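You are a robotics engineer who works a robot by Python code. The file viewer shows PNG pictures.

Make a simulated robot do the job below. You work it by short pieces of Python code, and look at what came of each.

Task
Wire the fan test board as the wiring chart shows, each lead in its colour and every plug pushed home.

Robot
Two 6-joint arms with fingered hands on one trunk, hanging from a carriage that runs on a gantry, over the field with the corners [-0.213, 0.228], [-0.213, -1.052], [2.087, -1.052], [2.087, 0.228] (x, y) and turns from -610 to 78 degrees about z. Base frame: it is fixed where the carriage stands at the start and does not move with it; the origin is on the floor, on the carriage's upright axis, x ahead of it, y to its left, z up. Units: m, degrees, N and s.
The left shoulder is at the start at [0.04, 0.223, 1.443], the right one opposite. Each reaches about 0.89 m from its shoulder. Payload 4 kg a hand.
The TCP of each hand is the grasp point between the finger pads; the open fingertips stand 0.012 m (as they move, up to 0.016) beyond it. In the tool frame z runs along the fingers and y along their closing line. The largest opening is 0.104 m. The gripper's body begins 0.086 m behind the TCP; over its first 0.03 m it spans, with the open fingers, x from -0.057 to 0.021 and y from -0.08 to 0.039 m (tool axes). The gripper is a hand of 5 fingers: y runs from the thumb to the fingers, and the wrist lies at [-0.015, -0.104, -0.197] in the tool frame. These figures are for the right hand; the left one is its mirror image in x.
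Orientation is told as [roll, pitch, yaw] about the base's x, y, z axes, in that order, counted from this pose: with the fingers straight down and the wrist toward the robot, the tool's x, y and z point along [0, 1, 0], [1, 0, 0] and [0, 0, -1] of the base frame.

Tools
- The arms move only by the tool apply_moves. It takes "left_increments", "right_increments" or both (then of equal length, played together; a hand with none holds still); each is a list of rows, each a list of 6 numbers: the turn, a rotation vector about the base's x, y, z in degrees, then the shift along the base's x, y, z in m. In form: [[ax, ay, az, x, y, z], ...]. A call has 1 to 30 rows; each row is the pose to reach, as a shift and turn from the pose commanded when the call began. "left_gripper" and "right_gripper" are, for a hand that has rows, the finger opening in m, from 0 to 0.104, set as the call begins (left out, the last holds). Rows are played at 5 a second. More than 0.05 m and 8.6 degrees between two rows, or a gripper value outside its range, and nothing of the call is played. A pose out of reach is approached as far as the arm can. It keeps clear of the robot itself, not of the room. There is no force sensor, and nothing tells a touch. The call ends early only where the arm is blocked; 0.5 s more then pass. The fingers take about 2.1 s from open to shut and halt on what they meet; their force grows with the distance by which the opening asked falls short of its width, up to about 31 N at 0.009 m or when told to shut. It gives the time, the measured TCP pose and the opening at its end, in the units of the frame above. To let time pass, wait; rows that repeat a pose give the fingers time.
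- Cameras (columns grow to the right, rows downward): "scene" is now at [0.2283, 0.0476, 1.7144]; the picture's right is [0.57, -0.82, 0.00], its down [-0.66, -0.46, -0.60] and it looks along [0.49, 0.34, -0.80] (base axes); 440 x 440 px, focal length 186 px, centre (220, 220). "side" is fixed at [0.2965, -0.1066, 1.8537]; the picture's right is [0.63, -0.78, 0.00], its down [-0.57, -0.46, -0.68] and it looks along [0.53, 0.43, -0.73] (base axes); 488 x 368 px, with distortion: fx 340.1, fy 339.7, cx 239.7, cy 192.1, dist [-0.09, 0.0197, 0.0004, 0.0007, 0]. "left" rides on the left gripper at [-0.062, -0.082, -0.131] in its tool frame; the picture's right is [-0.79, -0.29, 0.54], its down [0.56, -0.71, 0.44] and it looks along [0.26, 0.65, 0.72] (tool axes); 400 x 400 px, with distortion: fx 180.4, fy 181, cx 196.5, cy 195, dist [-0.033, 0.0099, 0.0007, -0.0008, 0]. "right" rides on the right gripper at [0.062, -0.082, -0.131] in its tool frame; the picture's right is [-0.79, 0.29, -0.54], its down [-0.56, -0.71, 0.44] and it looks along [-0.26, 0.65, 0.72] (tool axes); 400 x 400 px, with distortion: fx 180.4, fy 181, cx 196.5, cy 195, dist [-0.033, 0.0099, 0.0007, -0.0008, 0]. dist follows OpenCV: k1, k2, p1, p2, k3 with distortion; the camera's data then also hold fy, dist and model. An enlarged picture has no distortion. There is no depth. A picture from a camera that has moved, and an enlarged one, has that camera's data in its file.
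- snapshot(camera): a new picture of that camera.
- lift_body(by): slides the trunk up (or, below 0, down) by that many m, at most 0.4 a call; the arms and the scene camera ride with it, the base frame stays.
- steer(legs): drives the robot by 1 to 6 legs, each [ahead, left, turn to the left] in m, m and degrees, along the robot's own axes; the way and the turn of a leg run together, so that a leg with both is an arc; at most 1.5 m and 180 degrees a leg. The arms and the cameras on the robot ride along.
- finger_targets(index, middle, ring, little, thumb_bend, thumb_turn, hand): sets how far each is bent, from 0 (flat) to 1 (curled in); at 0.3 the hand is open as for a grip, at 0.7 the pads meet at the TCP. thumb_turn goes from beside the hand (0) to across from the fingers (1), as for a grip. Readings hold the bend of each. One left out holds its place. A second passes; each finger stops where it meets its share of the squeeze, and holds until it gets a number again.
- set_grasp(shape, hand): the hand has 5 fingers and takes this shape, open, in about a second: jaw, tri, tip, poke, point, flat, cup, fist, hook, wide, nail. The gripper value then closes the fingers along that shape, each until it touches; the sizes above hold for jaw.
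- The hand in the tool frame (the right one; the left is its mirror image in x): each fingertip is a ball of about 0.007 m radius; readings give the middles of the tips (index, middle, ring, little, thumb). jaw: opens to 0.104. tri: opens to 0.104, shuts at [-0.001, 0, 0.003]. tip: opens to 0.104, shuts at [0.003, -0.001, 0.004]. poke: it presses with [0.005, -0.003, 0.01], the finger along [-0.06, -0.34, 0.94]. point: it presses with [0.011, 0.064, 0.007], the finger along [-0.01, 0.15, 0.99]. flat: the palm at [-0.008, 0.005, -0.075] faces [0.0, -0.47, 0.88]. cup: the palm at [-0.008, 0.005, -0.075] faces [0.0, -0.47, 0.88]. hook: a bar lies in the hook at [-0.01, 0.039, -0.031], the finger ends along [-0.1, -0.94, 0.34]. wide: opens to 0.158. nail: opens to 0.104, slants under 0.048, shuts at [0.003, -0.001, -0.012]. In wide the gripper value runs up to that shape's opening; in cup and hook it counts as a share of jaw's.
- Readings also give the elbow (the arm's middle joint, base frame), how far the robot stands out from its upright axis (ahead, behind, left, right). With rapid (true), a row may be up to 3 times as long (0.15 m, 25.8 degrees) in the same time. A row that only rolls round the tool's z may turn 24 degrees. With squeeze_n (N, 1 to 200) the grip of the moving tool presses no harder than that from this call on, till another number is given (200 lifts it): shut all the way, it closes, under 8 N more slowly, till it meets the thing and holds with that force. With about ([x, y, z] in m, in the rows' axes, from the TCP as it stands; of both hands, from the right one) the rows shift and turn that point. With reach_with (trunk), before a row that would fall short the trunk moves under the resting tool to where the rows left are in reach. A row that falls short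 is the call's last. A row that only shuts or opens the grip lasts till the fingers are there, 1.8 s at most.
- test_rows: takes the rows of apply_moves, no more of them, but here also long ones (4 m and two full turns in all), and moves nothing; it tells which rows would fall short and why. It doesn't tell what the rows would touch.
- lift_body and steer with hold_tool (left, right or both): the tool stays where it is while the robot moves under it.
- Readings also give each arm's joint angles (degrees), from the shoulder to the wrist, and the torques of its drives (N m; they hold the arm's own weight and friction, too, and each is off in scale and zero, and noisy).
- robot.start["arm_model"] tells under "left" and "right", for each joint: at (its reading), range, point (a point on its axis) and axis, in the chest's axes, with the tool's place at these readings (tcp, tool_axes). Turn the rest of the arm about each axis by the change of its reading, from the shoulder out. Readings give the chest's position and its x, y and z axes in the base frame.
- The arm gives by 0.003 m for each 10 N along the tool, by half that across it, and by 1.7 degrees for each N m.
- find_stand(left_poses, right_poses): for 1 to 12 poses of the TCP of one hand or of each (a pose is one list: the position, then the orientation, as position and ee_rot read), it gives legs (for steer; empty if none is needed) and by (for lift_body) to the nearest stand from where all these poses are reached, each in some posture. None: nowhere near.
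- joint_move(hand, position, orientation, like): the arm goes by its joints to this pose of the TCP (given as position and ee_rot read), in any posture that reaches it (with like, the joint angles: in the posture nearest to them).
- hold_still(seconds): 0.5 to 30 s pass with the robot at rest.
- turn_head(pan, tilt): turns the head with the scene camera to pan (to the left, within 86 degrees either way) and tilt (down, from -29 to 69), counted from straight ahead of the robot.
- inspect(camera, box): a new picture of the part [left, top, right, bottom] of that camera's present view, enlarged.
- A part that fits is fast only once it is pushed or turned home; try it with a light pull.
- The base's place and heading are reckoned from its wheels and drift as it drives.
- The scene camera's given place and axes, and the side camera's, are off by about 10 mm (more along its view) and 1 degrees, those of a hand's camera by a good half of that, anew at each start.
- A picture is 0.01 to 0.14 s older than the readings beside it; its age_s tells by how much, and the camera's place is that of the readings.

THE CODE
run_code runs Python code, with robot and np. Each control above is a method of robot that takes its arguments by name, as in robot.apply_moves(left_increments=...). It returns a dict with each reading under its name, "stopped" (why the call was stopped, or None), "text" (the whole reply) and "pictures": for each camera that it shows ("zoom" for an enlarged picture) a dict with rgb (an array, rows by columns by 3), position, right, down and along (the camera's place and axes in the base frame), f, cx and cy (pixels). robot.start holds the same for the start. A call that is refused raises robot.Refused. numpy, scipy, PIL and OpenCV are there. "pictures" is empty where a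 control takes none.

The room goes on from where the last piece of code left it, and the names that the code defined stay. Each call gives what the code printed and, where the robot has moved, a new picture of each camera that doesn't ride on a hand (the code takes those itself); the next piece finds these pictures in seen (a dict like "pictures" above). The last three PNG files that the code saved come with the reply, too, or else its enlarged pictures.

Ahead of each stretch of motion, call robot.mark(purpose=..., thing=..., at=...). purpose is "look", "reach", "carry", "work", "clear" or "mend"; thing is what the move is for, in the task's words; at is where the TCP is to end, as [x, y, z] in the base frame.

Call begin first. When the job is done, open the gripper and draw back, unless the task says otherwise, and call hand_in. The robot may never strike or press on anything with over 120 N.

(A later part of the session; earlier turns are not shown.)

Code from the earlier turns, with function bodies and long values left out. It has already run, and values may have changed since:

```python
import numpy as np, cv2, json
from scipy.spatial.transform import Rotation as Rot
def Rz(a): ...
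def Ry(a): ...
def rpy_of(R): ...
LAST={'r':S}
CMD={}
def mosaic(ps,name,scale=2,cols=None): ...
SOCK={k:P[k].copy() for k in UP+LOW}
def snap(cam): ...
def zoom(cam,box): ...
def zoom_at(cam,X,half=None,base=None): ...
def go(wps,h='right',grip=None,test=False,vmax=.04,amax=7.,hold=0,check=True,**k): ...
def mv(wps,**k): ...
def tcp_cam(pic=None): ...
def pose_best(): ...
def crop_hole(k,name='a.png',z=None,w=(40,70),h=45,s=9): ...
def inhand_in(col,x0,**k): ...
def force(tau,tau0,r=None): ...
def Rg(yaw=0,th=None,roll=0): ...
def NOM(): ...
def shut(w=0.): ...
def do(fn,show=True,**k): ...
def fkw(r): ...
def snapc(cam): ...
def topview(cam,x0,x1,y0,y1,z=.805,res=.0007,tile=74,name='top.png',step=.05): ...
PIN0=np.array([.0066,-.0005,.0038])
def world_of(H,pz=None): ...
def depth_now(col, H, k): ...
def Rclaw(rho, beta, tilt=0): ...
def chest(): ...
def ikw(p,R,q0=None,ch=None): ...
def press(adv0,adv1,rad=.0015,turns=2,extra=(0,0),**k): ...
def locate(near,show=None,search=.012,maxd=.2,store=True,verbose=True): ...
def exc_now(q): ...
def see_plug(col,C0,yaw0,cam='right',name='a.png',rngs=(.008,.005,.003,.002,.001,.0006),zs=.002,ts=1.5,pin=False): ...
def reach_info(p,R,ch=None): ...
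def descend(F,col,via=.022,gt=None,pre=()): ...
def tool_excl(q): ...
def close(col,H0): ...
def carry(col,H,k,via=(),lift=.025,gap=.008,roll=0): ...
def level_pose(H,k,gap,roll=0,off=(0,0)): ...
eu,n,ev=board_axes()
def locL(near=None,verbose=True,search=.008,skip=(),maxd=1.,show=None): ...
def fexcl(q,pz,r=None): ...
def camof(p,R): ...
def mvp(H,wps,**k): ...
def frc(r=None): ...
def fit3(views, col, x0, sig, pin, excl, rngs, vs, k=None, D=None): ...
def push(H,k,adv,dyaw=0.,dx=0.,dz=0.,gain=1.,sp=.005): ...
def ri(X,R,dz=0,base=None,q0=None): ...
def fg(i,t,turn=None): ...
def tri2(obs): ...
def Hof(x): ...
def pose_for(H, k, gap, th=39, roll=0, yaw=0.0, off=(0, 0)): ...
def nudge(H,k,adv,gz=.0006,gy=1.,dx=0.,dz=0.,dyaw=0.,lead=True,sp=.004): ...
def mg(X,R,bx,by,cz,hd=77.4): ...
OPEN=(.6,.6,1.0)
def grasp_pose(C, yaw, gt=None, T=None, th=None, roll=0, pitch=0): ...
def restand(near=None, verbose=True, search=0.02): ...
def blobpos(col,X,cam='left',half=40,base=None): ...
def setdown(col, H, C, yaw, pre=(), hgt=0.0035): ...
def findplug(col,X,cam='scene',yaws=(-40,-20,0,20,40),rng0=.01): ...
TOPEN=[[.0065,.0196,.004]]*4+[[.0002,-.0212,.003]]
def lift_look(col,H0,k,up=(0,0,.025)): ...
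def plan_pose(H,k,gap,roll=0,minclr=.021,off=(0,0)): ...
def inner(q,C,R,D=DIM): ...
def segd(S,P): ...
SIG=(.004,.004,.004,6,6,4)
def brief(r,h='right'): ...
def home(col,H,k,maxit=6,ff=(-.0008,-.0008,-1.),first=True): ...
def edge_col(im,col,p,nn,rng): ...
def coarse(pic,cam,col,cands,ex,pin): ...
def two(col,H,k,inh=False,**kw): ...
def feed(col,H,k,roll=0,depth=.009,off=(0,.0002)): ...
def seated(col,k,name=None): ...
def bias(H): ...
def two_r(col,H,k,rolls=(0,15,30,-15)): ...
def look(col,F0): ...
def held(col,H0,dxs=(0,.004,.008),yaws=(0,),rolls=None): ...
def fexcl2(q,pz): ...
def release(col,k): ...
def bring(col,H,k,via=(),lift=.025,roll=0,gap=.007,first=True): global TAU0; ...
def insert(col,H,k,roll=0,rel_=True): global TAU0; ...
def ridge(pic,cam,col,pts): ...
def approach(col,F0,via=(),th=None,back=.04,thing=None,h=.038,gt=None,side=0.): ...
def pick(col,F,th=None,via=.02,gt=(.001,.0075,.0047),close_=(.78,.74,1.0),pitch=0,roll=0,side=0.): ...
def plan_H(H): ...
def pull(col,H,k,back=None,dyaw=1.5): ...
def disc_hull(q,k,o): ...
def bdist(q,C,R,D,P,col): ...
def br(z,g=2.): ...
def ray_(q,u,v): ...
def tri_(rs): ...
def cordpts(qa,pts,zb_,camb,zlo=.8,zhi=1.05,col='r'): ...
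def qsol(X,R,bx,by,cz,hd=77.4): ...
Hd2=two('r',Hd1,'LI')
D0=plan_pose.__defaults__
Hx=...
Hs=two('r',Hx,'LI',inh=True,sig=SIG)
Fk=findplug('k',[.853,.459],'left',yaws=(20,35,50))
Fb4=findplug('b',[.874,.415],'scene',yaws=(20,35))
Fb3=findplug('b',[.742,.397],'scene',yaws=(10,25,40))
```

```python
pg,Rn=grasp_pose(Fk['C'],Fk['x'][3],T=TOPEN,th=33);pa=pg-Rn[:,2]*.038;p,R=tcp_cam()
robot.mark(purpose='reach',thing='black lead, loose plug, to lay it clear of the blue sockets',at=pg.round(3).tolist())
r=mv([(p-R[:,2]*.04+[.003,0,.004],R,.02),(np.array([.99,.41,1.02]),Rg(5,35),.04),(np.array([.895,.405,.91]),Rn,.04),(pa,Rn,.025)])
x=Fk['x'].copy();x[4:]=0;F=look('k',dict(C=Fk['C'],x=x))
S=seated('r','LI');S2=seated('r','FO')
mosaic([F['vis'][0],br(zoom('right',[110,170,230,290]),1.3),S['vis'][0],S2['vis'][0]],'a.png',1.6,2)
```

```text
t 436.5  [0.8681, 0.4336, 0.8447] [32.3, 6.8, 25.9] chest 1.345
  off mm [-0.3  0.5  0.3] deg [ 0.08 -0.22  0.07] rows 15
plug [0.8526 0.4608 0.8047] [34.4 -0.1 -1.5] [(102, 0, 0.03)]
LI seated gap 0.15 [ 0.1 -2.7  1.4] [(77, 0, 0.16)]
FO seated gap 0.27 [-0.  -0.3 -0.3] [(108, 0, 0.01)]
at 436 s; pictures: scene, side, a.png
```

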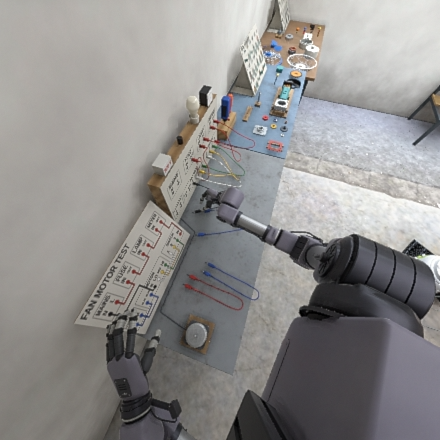

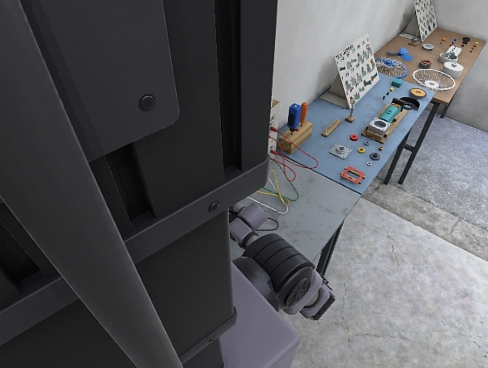

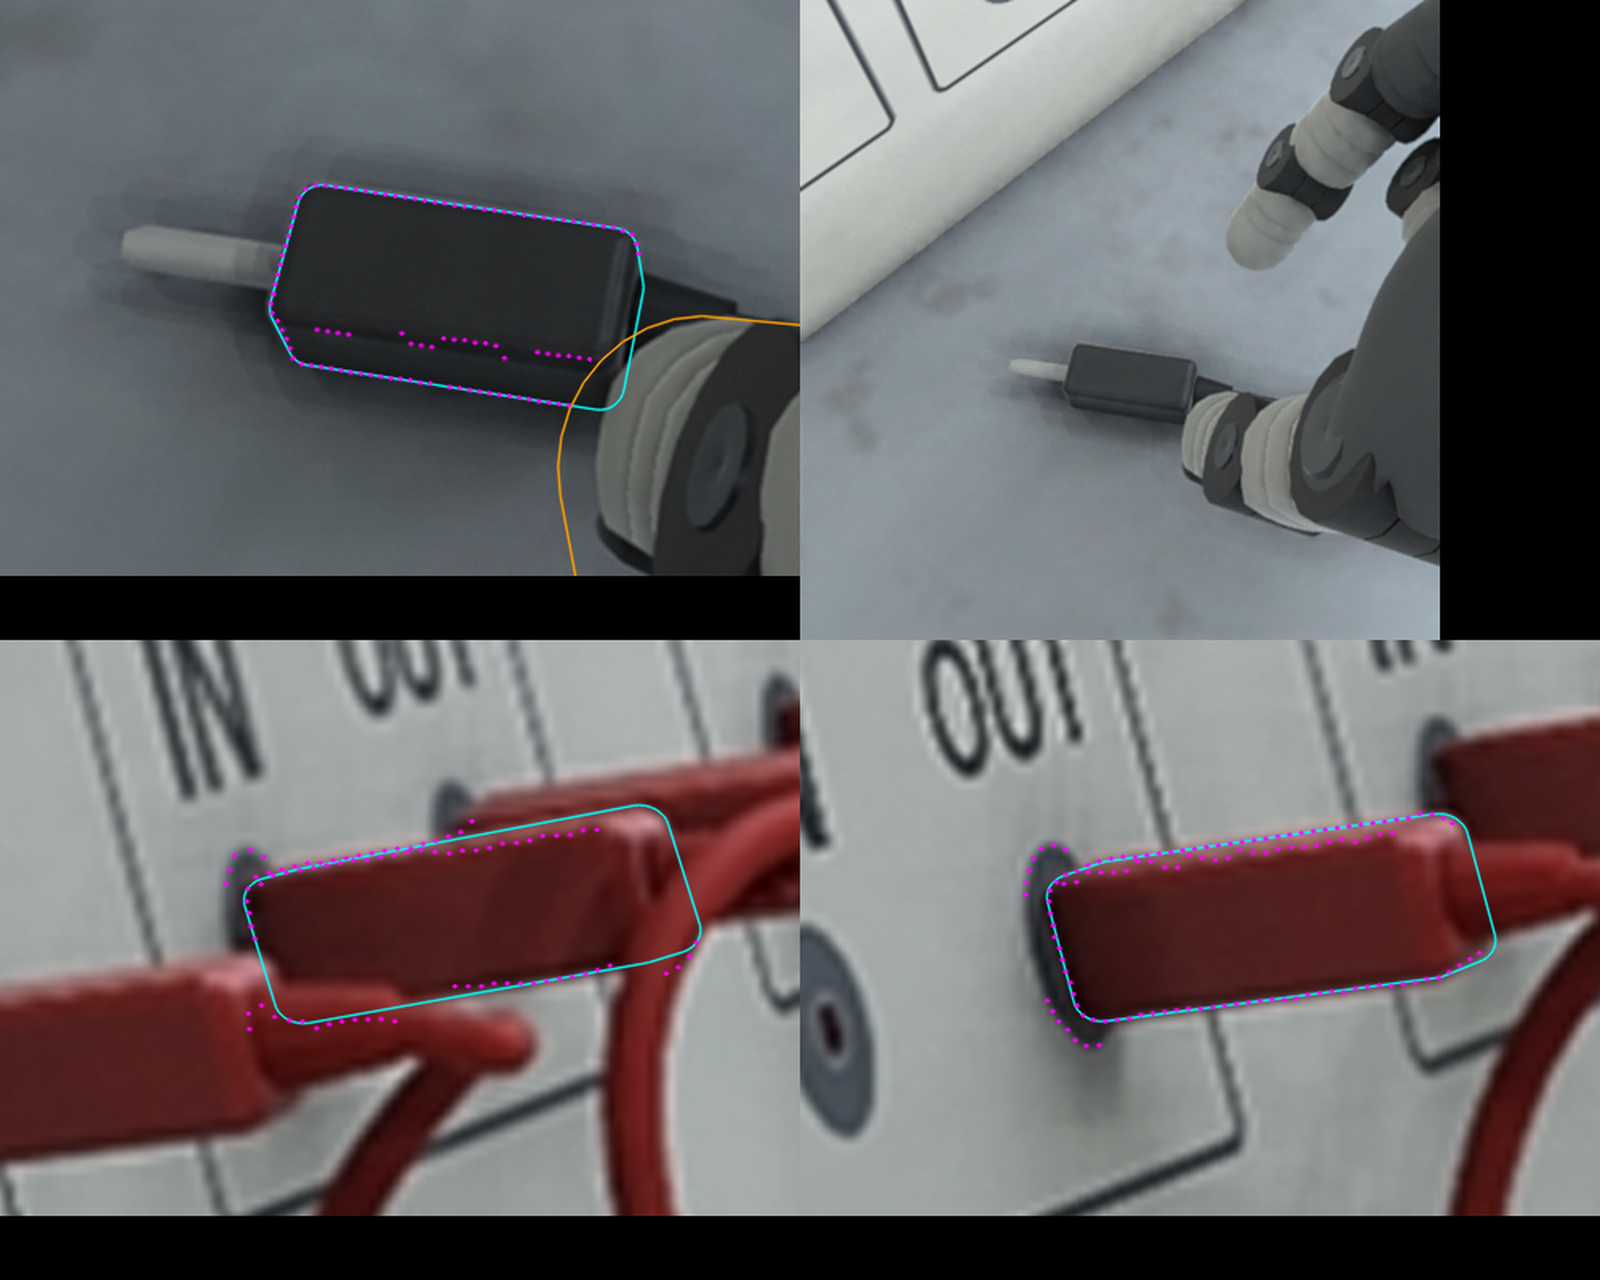

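```python
def pick2(col,F,th=None,gt=(.001,.0075,.0047),side=0.,via=.02):
    pg,Rn=grasp_pose(F['C'],F['x'][3],gt,th=th);sd=Rz(F['x'][3])@[side,0,0]
    r=mv(([(pg-Rn[:,2]*.024+sd,Rn,.02),(pg-Rn[:,2]*.017,Rn,.009)] if side else [(pg-Rn[:,2]*via,Rn,.03)])+[(pg,Rn,.012)])
    z=zoom('right',[140,199,207,266]);pz=tcp_cam(z);p,R=pz
    G=fit3([(z,'right')],col,F['x'],(.004,.004,.0008,8,2,2),True,lambda q:fexcl(q,pz)[:1],(.004,.003,.002,.001,.0006),[.00002])
    H0=dict(x=np.r_[NOM().T@(R.T@(G['C']-p)-PIN0),Rot.from_matrix(NOM().T@R.T@G['R']).as_euler('ZXY',degrees=True)],vis=G['vis']);print('open',(H0['x'][:3]*1000).round(1),H0['x'][3:].round(1),G['rr'])
    if abs(H0['x'][0])>.007 or G['rr'][0][2]>.16 or G['rr'][0][0]<70 or G['rr'][0][1]<25: mosaic([G['vis'][0],snap('right')],'a.png',1.2);raise RuntimeError('plug not between the fingers')
    r=fg(.78,.74,1.0);z=zoom('right',[140,199,207,266]);pz=tcp_cam(z);p,R=pz;best=None
    for dx in(.003,.006,.009):
      for dy in(4,9):
        G=Hof(H0['x']+[dx,-.001,0,dy,0,0]);F_=fit3([(z,'right')],col,np.r_[p+R@G['C'],Rot.from_matrix(R@G['R']).as_euler('ZXY',degrees=True)],(.004,.004,.0006,8,2,4),True,lambda q:fexcl(q,pz),(.002,.0015,.001,.0006),[.00002])
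        if best is None or F_['score']>best['score']: best=F_
    h=np.r_[NOM().T@(R.T@(best['C']-p)-PIN0),Rot.from_matrix(NOM().T@R.T@best['R']).as_euler('ZXY',degrees=True)];print('held',(h[:3]*1000).round(1),h[3:].round(1),best['rr'])
    H=Hof(h);H['vis']=best['vis'];return H
F['C'][2]=.8055
Hk=pick2('k',F,th=33)
mosaic([Hk['vis'][0],br(zoom('right',[110,170,230,290]),1.3),snap('right')],'a.png',1.3)
```

```text
t 437.6  [0.8577, 0.4495, 0.8124] [31.9, 7.4, 23.6] chest 1.345
  off mm [-0.4 -0.9 -0.2] deg [-0.53  0.17  0.08] rows 4
open [ 0.5  4.8 -9. ] [ 0.2  4.8 -3. ] [(101, 45, 0.04)]
t 438.7 [0.64, 1.0, 1.0, 1.0, 0.7, 1.0] [0.0062, 0.0157, 0.0027] [0.0006, -0.0023, 0.0016]
held [ 6.8  3.3 -9.1] [ 9.   5.2 -4.1] [(63, 47, 0.04)]
at 439 s; pictures: scene, side, a.png
```

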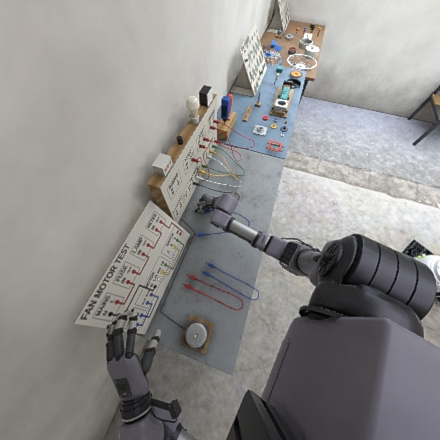

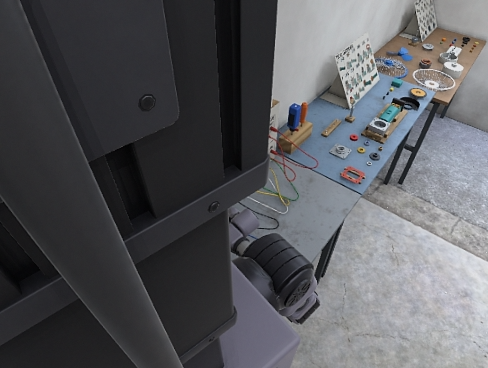

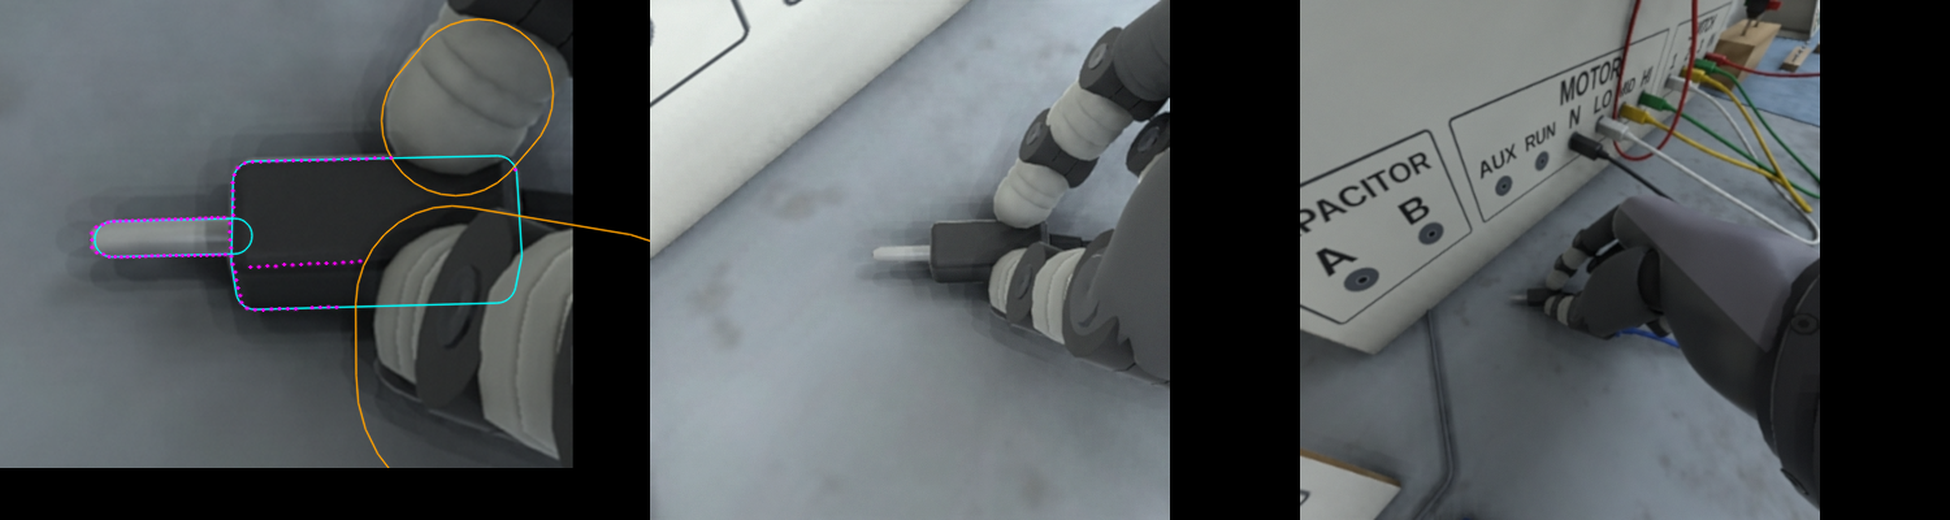

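```python
p,R=tcp_cam();Ck=np.array([.712,.282]);yawk=85
Rn=Rz(yawk)@Hk['R'].T;pn=np.array([Ck[0],Ck[1],.8062])-Rn@Hk['C'];T=np.array(LAST['r']['right_fingertips'])[[0,4]];low=(pn+T@Rn.T)[:,2].min();print(pn,low,rpy_of(Rn));pn[2]+=max(0,.8125-low)
for zt in(.96,.94,.92,.90):
    wps=[(p+[0,-.003,.03],R,.018),(np.array([.845,.425,zt-.02]),Rg(42,33),.035),(np.array([.79,.355,zt]),Rg(58,33),.035),(np.array([.735,.30,.875]),Rn,.035),(pn+[0,0,.025],Rn,.025),(pn,Rn,.012)]
    CMD['right']=pose_best();tx,nr=go(wps,test=True);print(zt,tx[:150],nr)
    if 'short' not in tx: break
robot.mark(purpose='carry',thing='black lead, loose plug, lay it clear of the blue sockets',at=pn.round(3).tolist())
r=mv(wps)
tv=topview('scene',.56,1.10,.08,.56,res=.0005,name='b.png',step=.02)
mosaic([br(zoom('right',[110,170,230,290]),1.3),snap('right')],'a.png',1.3)
```

```text
[0.7199363  0.27258134 0.81597375] 0.8139757226352586 [28.96388801  9.64005604 64.64748692]
0.96 every row is in reach
right fingertips at the last pose, as now bent (base frame): [[0.719, 0.291, 0.811], [0.755, 0.262, 0.86], [0.77, 0.252, 0.857], 16
t 442.2  [0.7199, 0.2739, 0.8138] [29.0, 9.4, 64.4] chest 1.345
  off mm [-0.   1.6 -2.2] deg [ 0.23 -0.07 -0.37] rows 16
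at 442 s; pictures: scene, side, b.png, a.png
```

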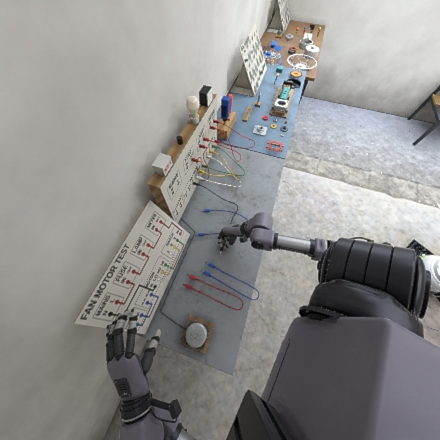

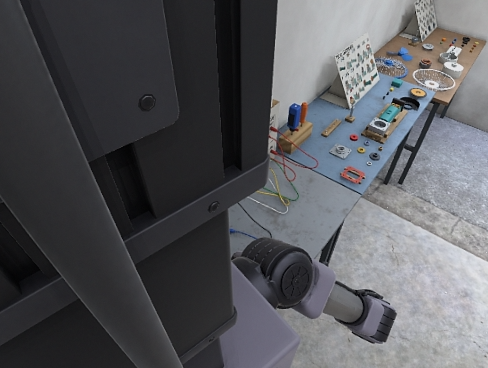

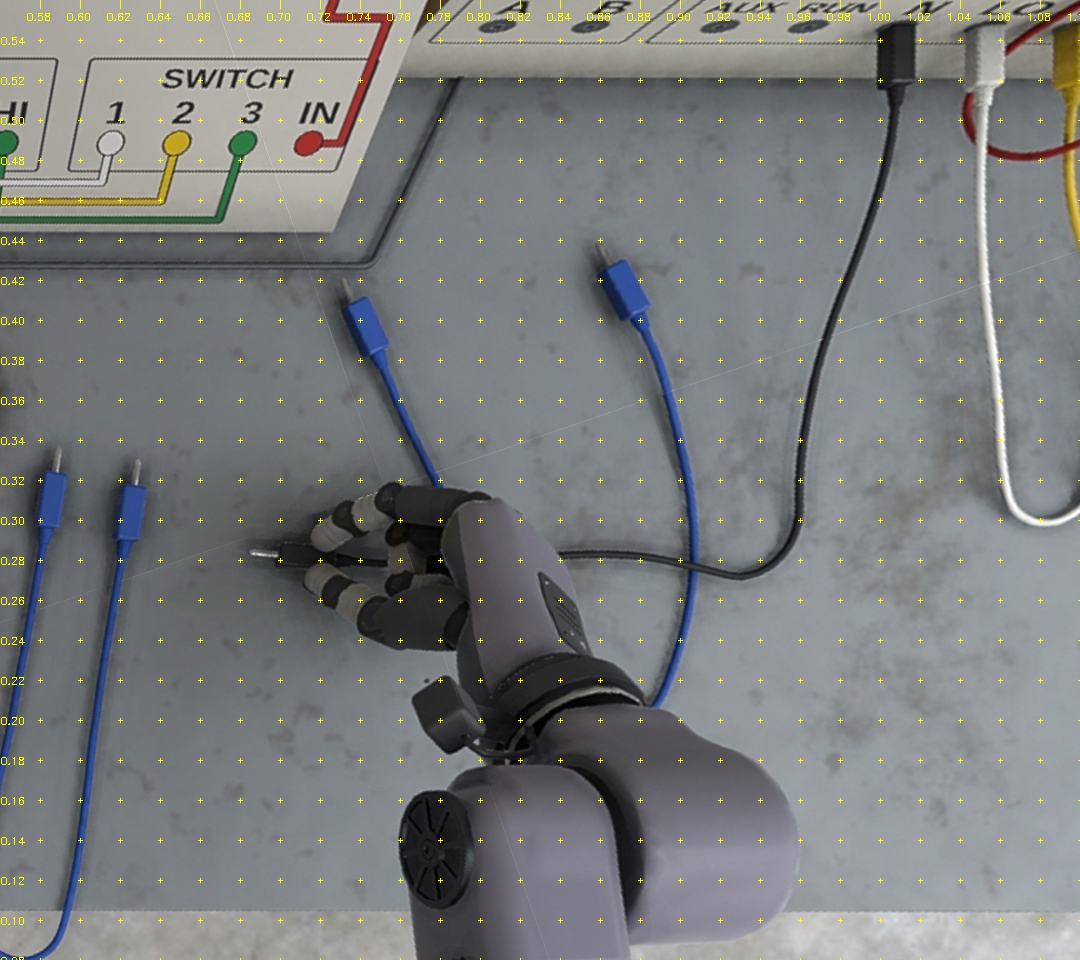

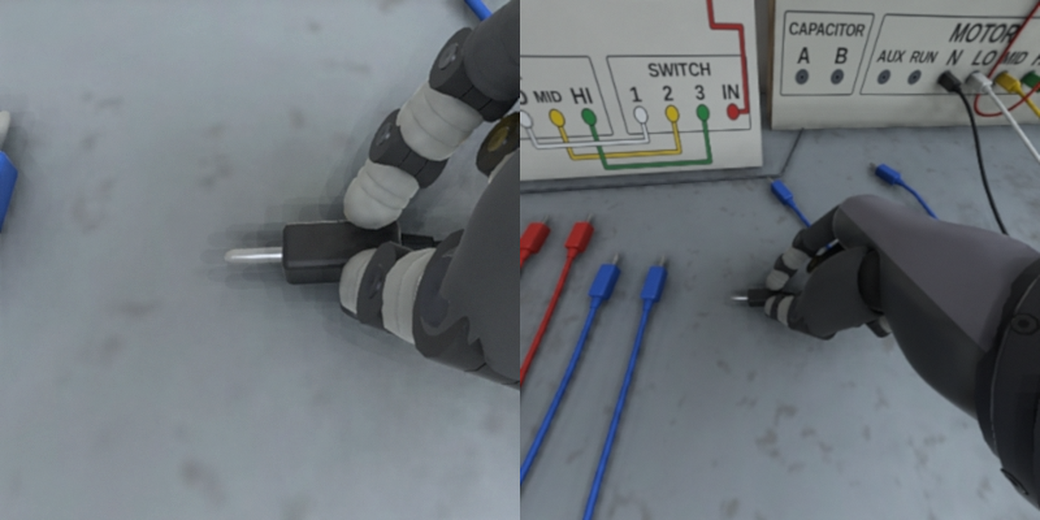

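```python
robot.mark(purpose='clear',thing='black lead, loose plug',at=[.74,.275,.85])
r=fg(*OPEN)
Fb4=findplug('b',[.871,.414],'scene',yaws=(20,35))
F=approach('b',Fb4,via=[[.83,.345,.88]],back=.035,thing='blue lead, first plug')
print(LAST['r']['right_bend'])
mosaic([F['vis'][0],br(zoom('right',[110,170,230,290]),1.3),br(zoom_at('scene',np.array([.72,.28,.81])),1.2)],'a.png',1.3)
```

```text
t 443.4 [0.59, 1.0, 1.0, 1.0, 0.6, 1.0] [0.0068, 0.0217, 0.0046] [0.0001, -0.0206, 0.0032]
found [0.8708 0.4144 0.8065] [27.9  0.  -0.4] [(77, 0, 0.03)]
t 446.6  [0.8826, 0.3835, 0.8395] [35.3, 7.5, 17.6] chest 1.345
  off mm [-2.8 -0.7 -3.8] deg [ 0.03 -0.09  0.18] rows 14
plug [0.8706 0.4168 0.8055] [25.4 -2.5  0.4] [(114, 0, 0.02)]
[0.6, 1.0, 1.0, 1.0, 0.61, 1.0]
at 447 s; pictures: scene, side, a.png
```

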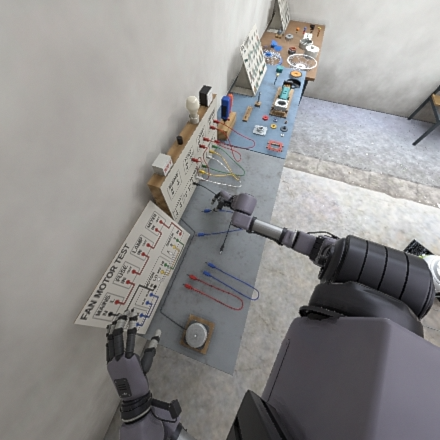

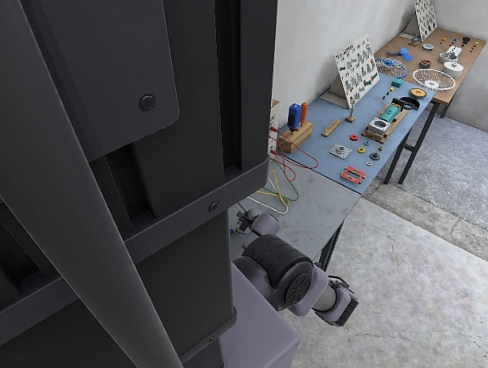

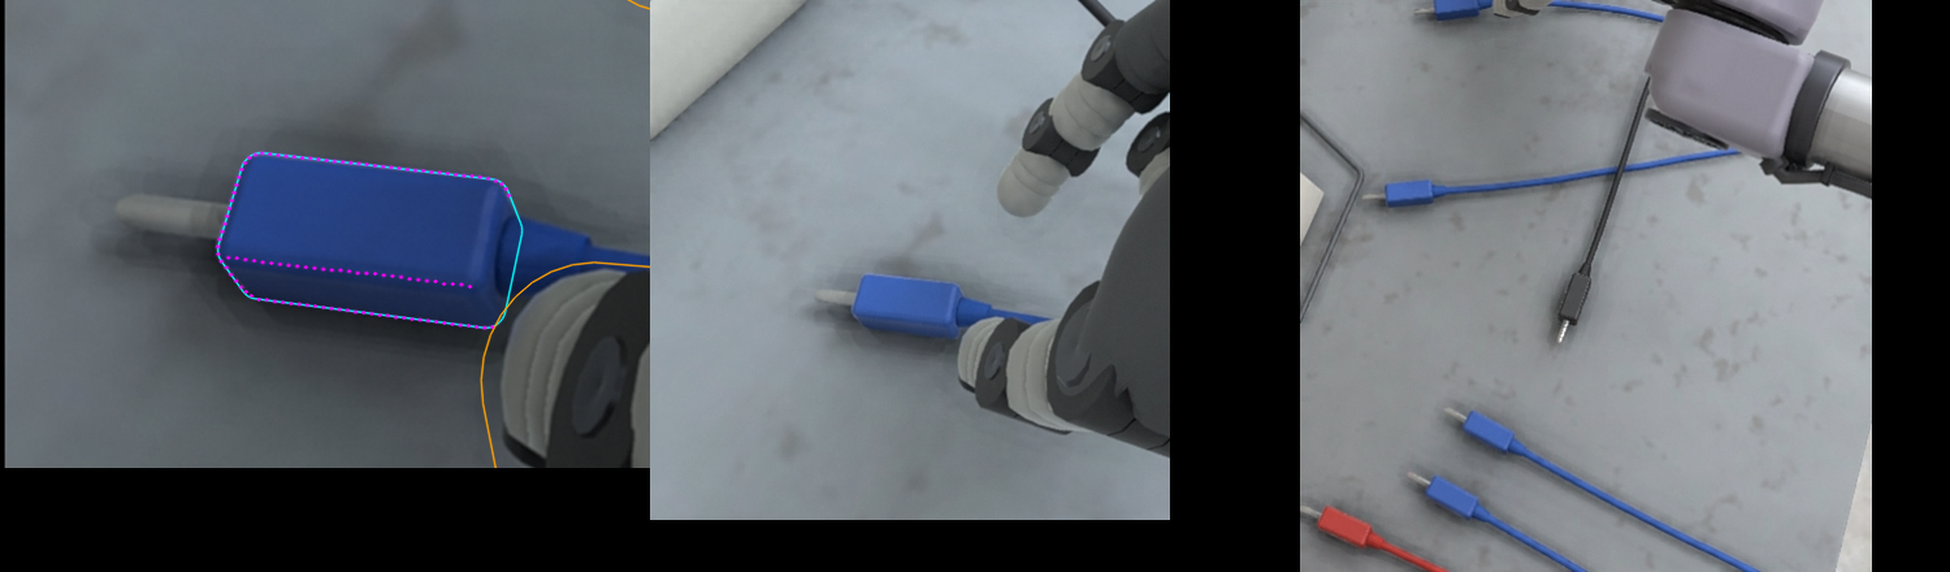

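```python
F['C'][2]=max(F['C'][2],.8058)
Hb=pick('b',F)
Hb1=bring('b',plan_H(Hb),'RUN')
mosaic(Hb1['vis']+[snap('right')],'a.png',1.3)
```

```text
t 447.6  [0.8743, 0.4047, 0.8139] [35.3, 7.7, 14.6] chest 1.345
  off mm [ 0.6 -0.6  1.1] deg [-0.02  0.1  -0.35] rows 4
open [ 0.3  3.4 -9.5] [-0.5 -4.7  0.3] [(118, 41, 0.02)]
t 448.7 [0.63, 1.0, 1.0, 1.0, 0.7, 1.0] [0.006, 0.0174, 0.0039] [0.0013, -0.0026, 0.0021]
held [ 7.   1.9 -8.8] [ 5.6 -4.5 -1.7] [(62, 40, 0.02)]
th 40.5 clr 37 [ 40.   8. -16.]
t 451.2  [0.9152, 0.4777, 0.8712] [39.7, 8.1, -15.5] chest 1.345
  off mm [-0.2 -2.8 -0.7] deg [-0.14 -0.27 -0.09] rows 10
held [  9.1   2.9 -10.6] [ 4.5 -2.7  6.2] [(63, 42, 0.04)]
 inhand [ 8.2  2.5 -8.7] [ 3.6 -4.5  4.3] | tip [ 1.5 -7.8 -0.4] GAP 21.3 ang [-1.9 -0.1] sd [0.3 0.4] [(62, 42, 0.04), (64, 29, 0.09)] cam 65 ns 4 F [0. 0. 0.]
at 451 s; pictures: scene, side, a.png
```

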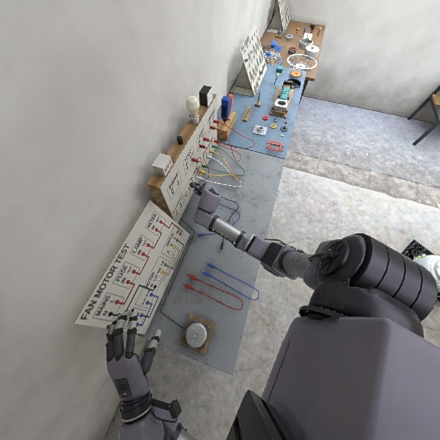

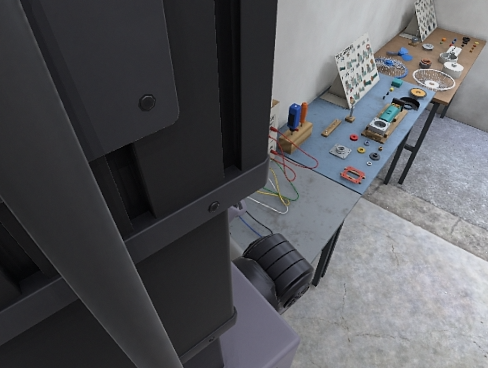

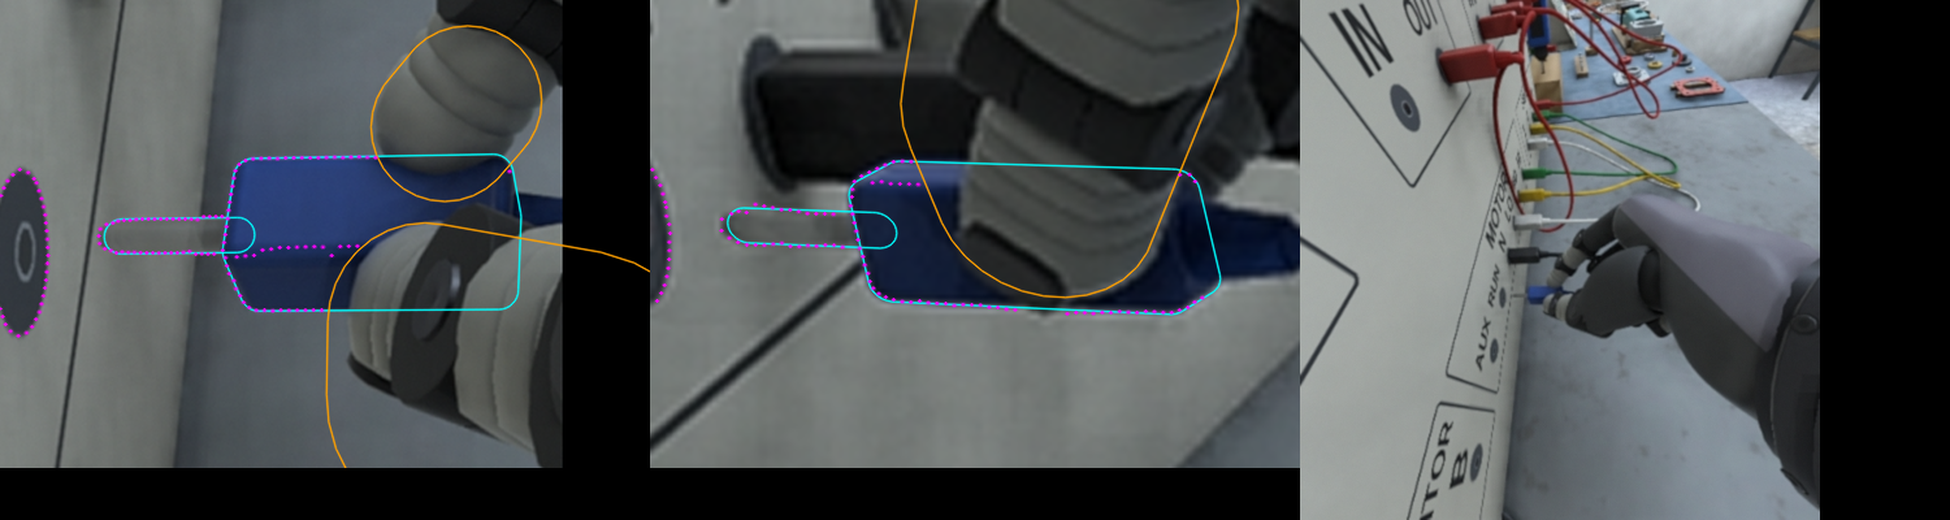

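```python
Hx,ok=insert('b',Hb1,'RUN');print(ok,frc())
tv=topview('scene',.56,1.10,.08,.56,res=.0006,name='b.png',step=.02)
```

```text
t 453.0  [0.9149, 0.4928, 0.8707] [39.6, 8.6, -13.7] chest 1.347
  off mm [ 0.5 -3.  -1.3] deg [-0.11  0.23 -0.24] rows 7
 inhand [ 8.4  2.  -8.9] [ 5.1 -4.5  3.5] | tip [-0.1  7.1  0.1] GAP 6.4 ang [ 1.6 -0. ] sd [0.6 0.4] [(61, 0, 0.03), (65, 0, 0.09)] cam 54 ns 4 F [-0.6  4.2 -0.4]
t 454.4  [0.9133, 0.5013, 0.8699] [39.2, 8.6, -16.5] chest 1.346
  off mm [ 0.6 -5.4 -1.4] deg [-0.53  0.09 -0.46] rows 6
 inhand [ 9.3  0.7 -8.4] [ 6.2 -2.9  2.5] | tip [ 0.1 13.5  0.2] GAP -0.0 ang [-0.4  1.2] sd [0.5 0.5] [(60, 0, 0.04), (58, 0, 0.12)] cam 39 ns 3 F [-1.4 11.8 -4.1]
t 455.4  [0.9126, 0.4987, 0.8712] [39.9, 8.7, -14.6] chest 1.347
  off mm [-1.4  9.8 -0.6] deg [0.58 0.03 0.28] rows 4
 inhand [ 9.4  3.1 -9. ] [ 3.  -5.1  4.5] | tip [ 0.3 13.5 -0.1] GAP 0.0 ang [-1.6 -0.4] sd [0.7 0.5] [(63, 0, 0.02), (67, 0, 0.08)] cam 48 ns 3 F [-0.4 -3.2  0.9]
t 456.8 [0.61, 1.0, 1.0, 1.0, 0.63, 1.0] [0.007, 0.0184, 0.0047] [0.0016, -0.0144, 0.0014]
True [-2.5  1.   0.1]
at 457 s; pictures: scene, side, a.png, b.png
```

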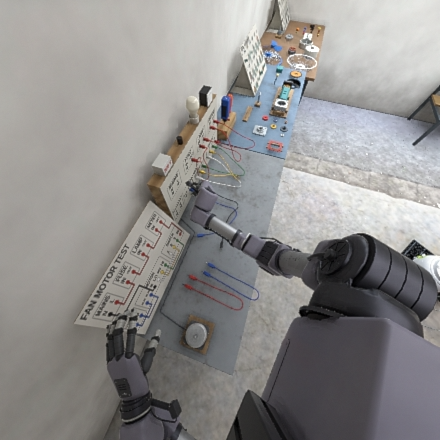

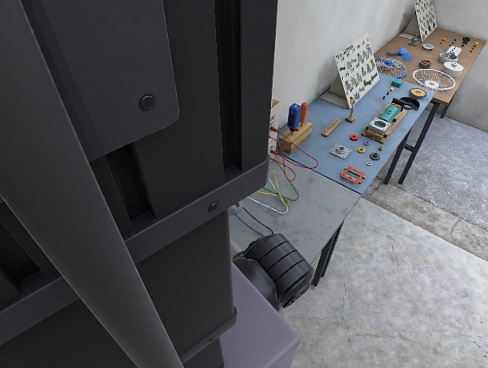

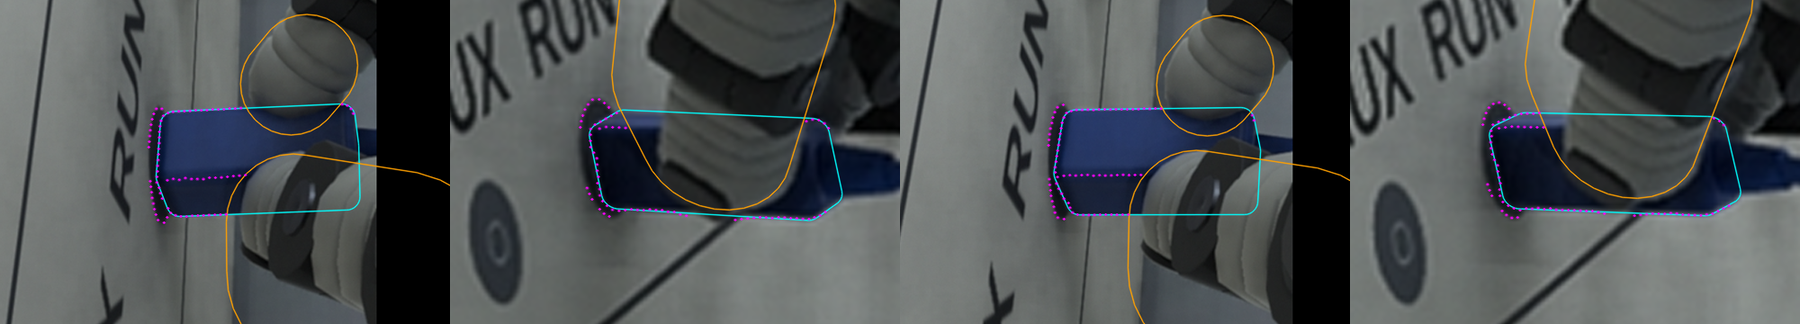

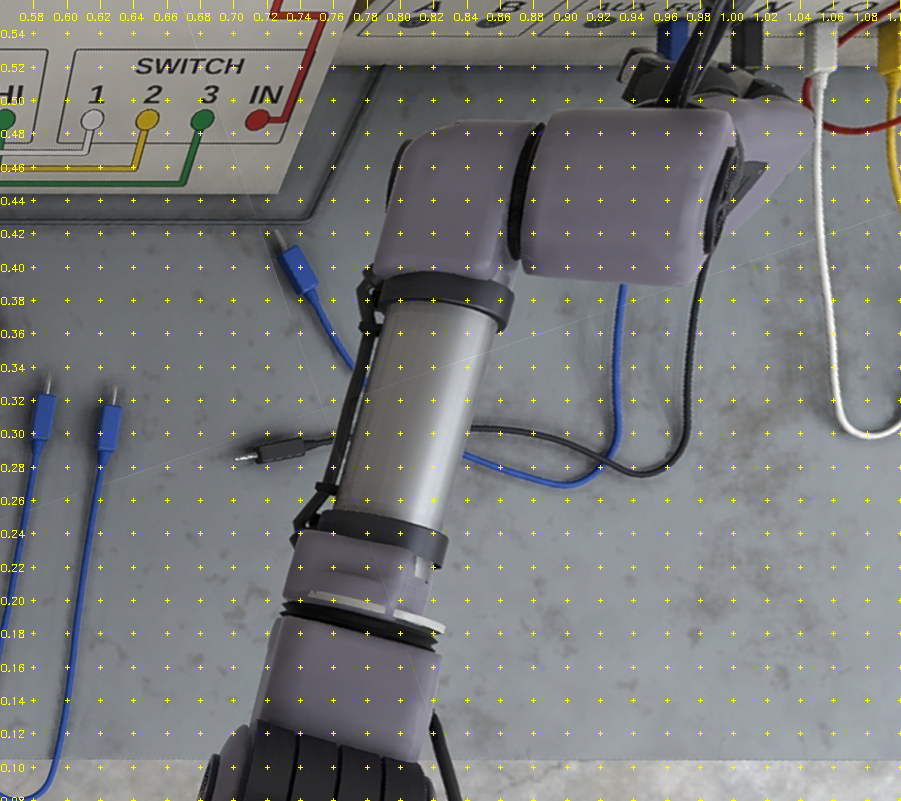

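```python
Fb3=findplug('b',[.739,.402],'scene',yaws=(20,35))
F=approach('b',Fb3,via=[[.82,.41,.90]],thing='blue lead, second plug')
print(LAST['r']['right_bend'],LAST['r']['right_fingertips'][0],LAST['r']['right_fingertips'][4]);S=seated('b','RUN')
b=locL(verbose=False)
mosaic([F['vis'][0],br(zoom('right',[110,170,230,290]),1.3),br(zoom_at('left',SOCK['CB']-n*.02,base=b),1.2),S['vis'][0]],'a.png',1.6,2)
```

```text
found [0.7379 0.3976 0.8065] [29.2  0.2 -0.8] [(82, 0, 0.04)]
t 459.6  [0.7506, 0.3663, 0.8414] [35.0, 7.7, 18.8] chest 1.346
  off mm [-2.7 -1.2 -1.9] deg [-0.31  0.    0.14] rows 12
plug [0.7366 0.3997 0.8049] [28.9 -0.2 -0.7] [(119, 0, 0.02)]
[0.6, 1.0, 1.0, 1.0, 0.6, 1.0] [0.0067, 0.0198, 0.003] [-0.0007, -0.0212, 0.0033]
RUN seated gap 0.45 [-0.3 -0.1  6.5] [(120, 0, 0.02)]
at 460 s; pictures: scene, side, a.png
```

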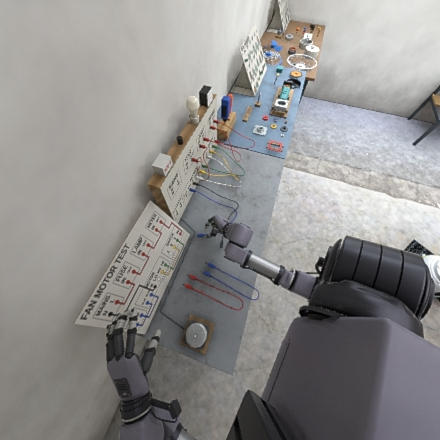

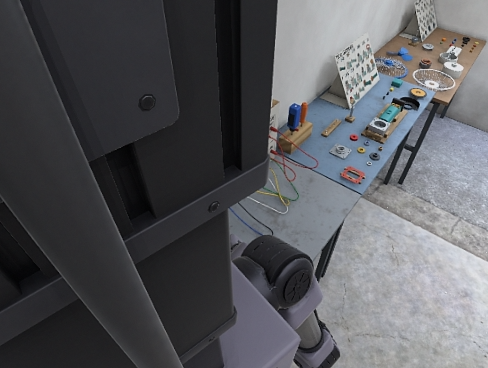

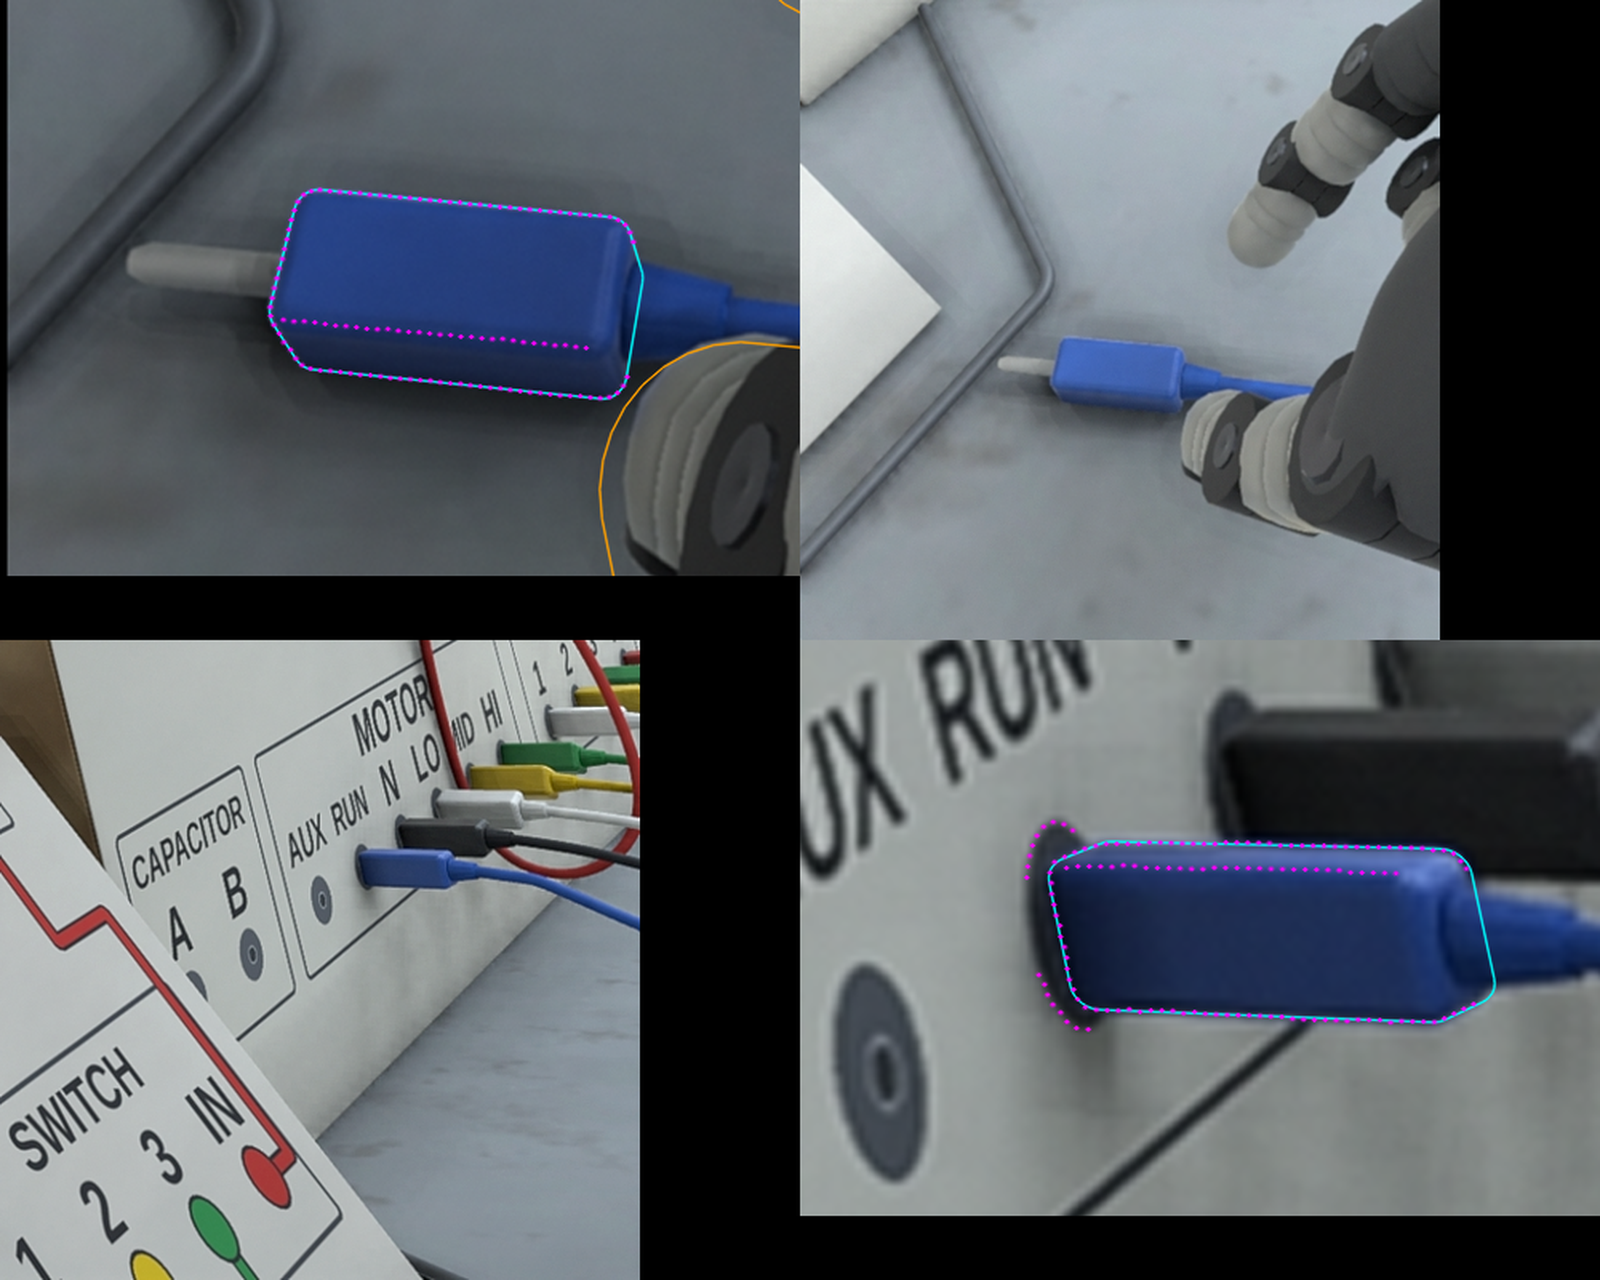

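```python
F['C'][2]=max(F['C'][2],.8053)
Hb=pick('b',F)
Hb1=bring('b',plan_H(Hb),'CB',via=[([.79,.43,.865],)])
mosaic(Hb1['vis']+[snap('right')],'a.png',1.3)
```

```text
t 460.8  [0.7415, 0.3878, 0.8123] [35.1, 7.7, 18.3] chest 1.346
  off mm [ 0.3 -0.8  1.1] deg [-0.22  0.04 -0.13] rows 4
open [-1.5  4.4 -8.2] [ 0.4  1.1 -0.8] [(119, 42, 0.03)]
t 461.9 [0.7, 1.0, 1.0, 1.0, 0.7, 1.0] [0.0065, 0.0115, 0.0018] [-0.0009, -0.0081, 0.0026]
held [ 2.7  4.1 -7.2] [  3.4   2.  -11.9] [(71, 44, 0.01)]
th 34.75 clr 25 [ 34.   7. -14.]
t 464.6  [0.8193, 0.4766, 0.8704] [34.0, 7.3, -13.7] chest 1.346
  off mm [ 0.2 -1.7 -0.9] deg [-0.07 -0.05  0.36] rows 11
held [ 4.1  5.2 -8.6] [ 0.1  4.4 -9.5] [(70, 44, 0.02)]
 inhand [ 3.6  4.8 -7.3] [-1.   1.6 -9.5] | tip [ 2.  -5.9  0.1] GAP 19.4 ang [-4.   0.4] sd [0.3 0.4] [(70, 41, 0.04), (52, 28, 0.1)] cam 53 ns 6 F [0. 0. 0.]
at 465 s; pictures: scene, side, a.png
```

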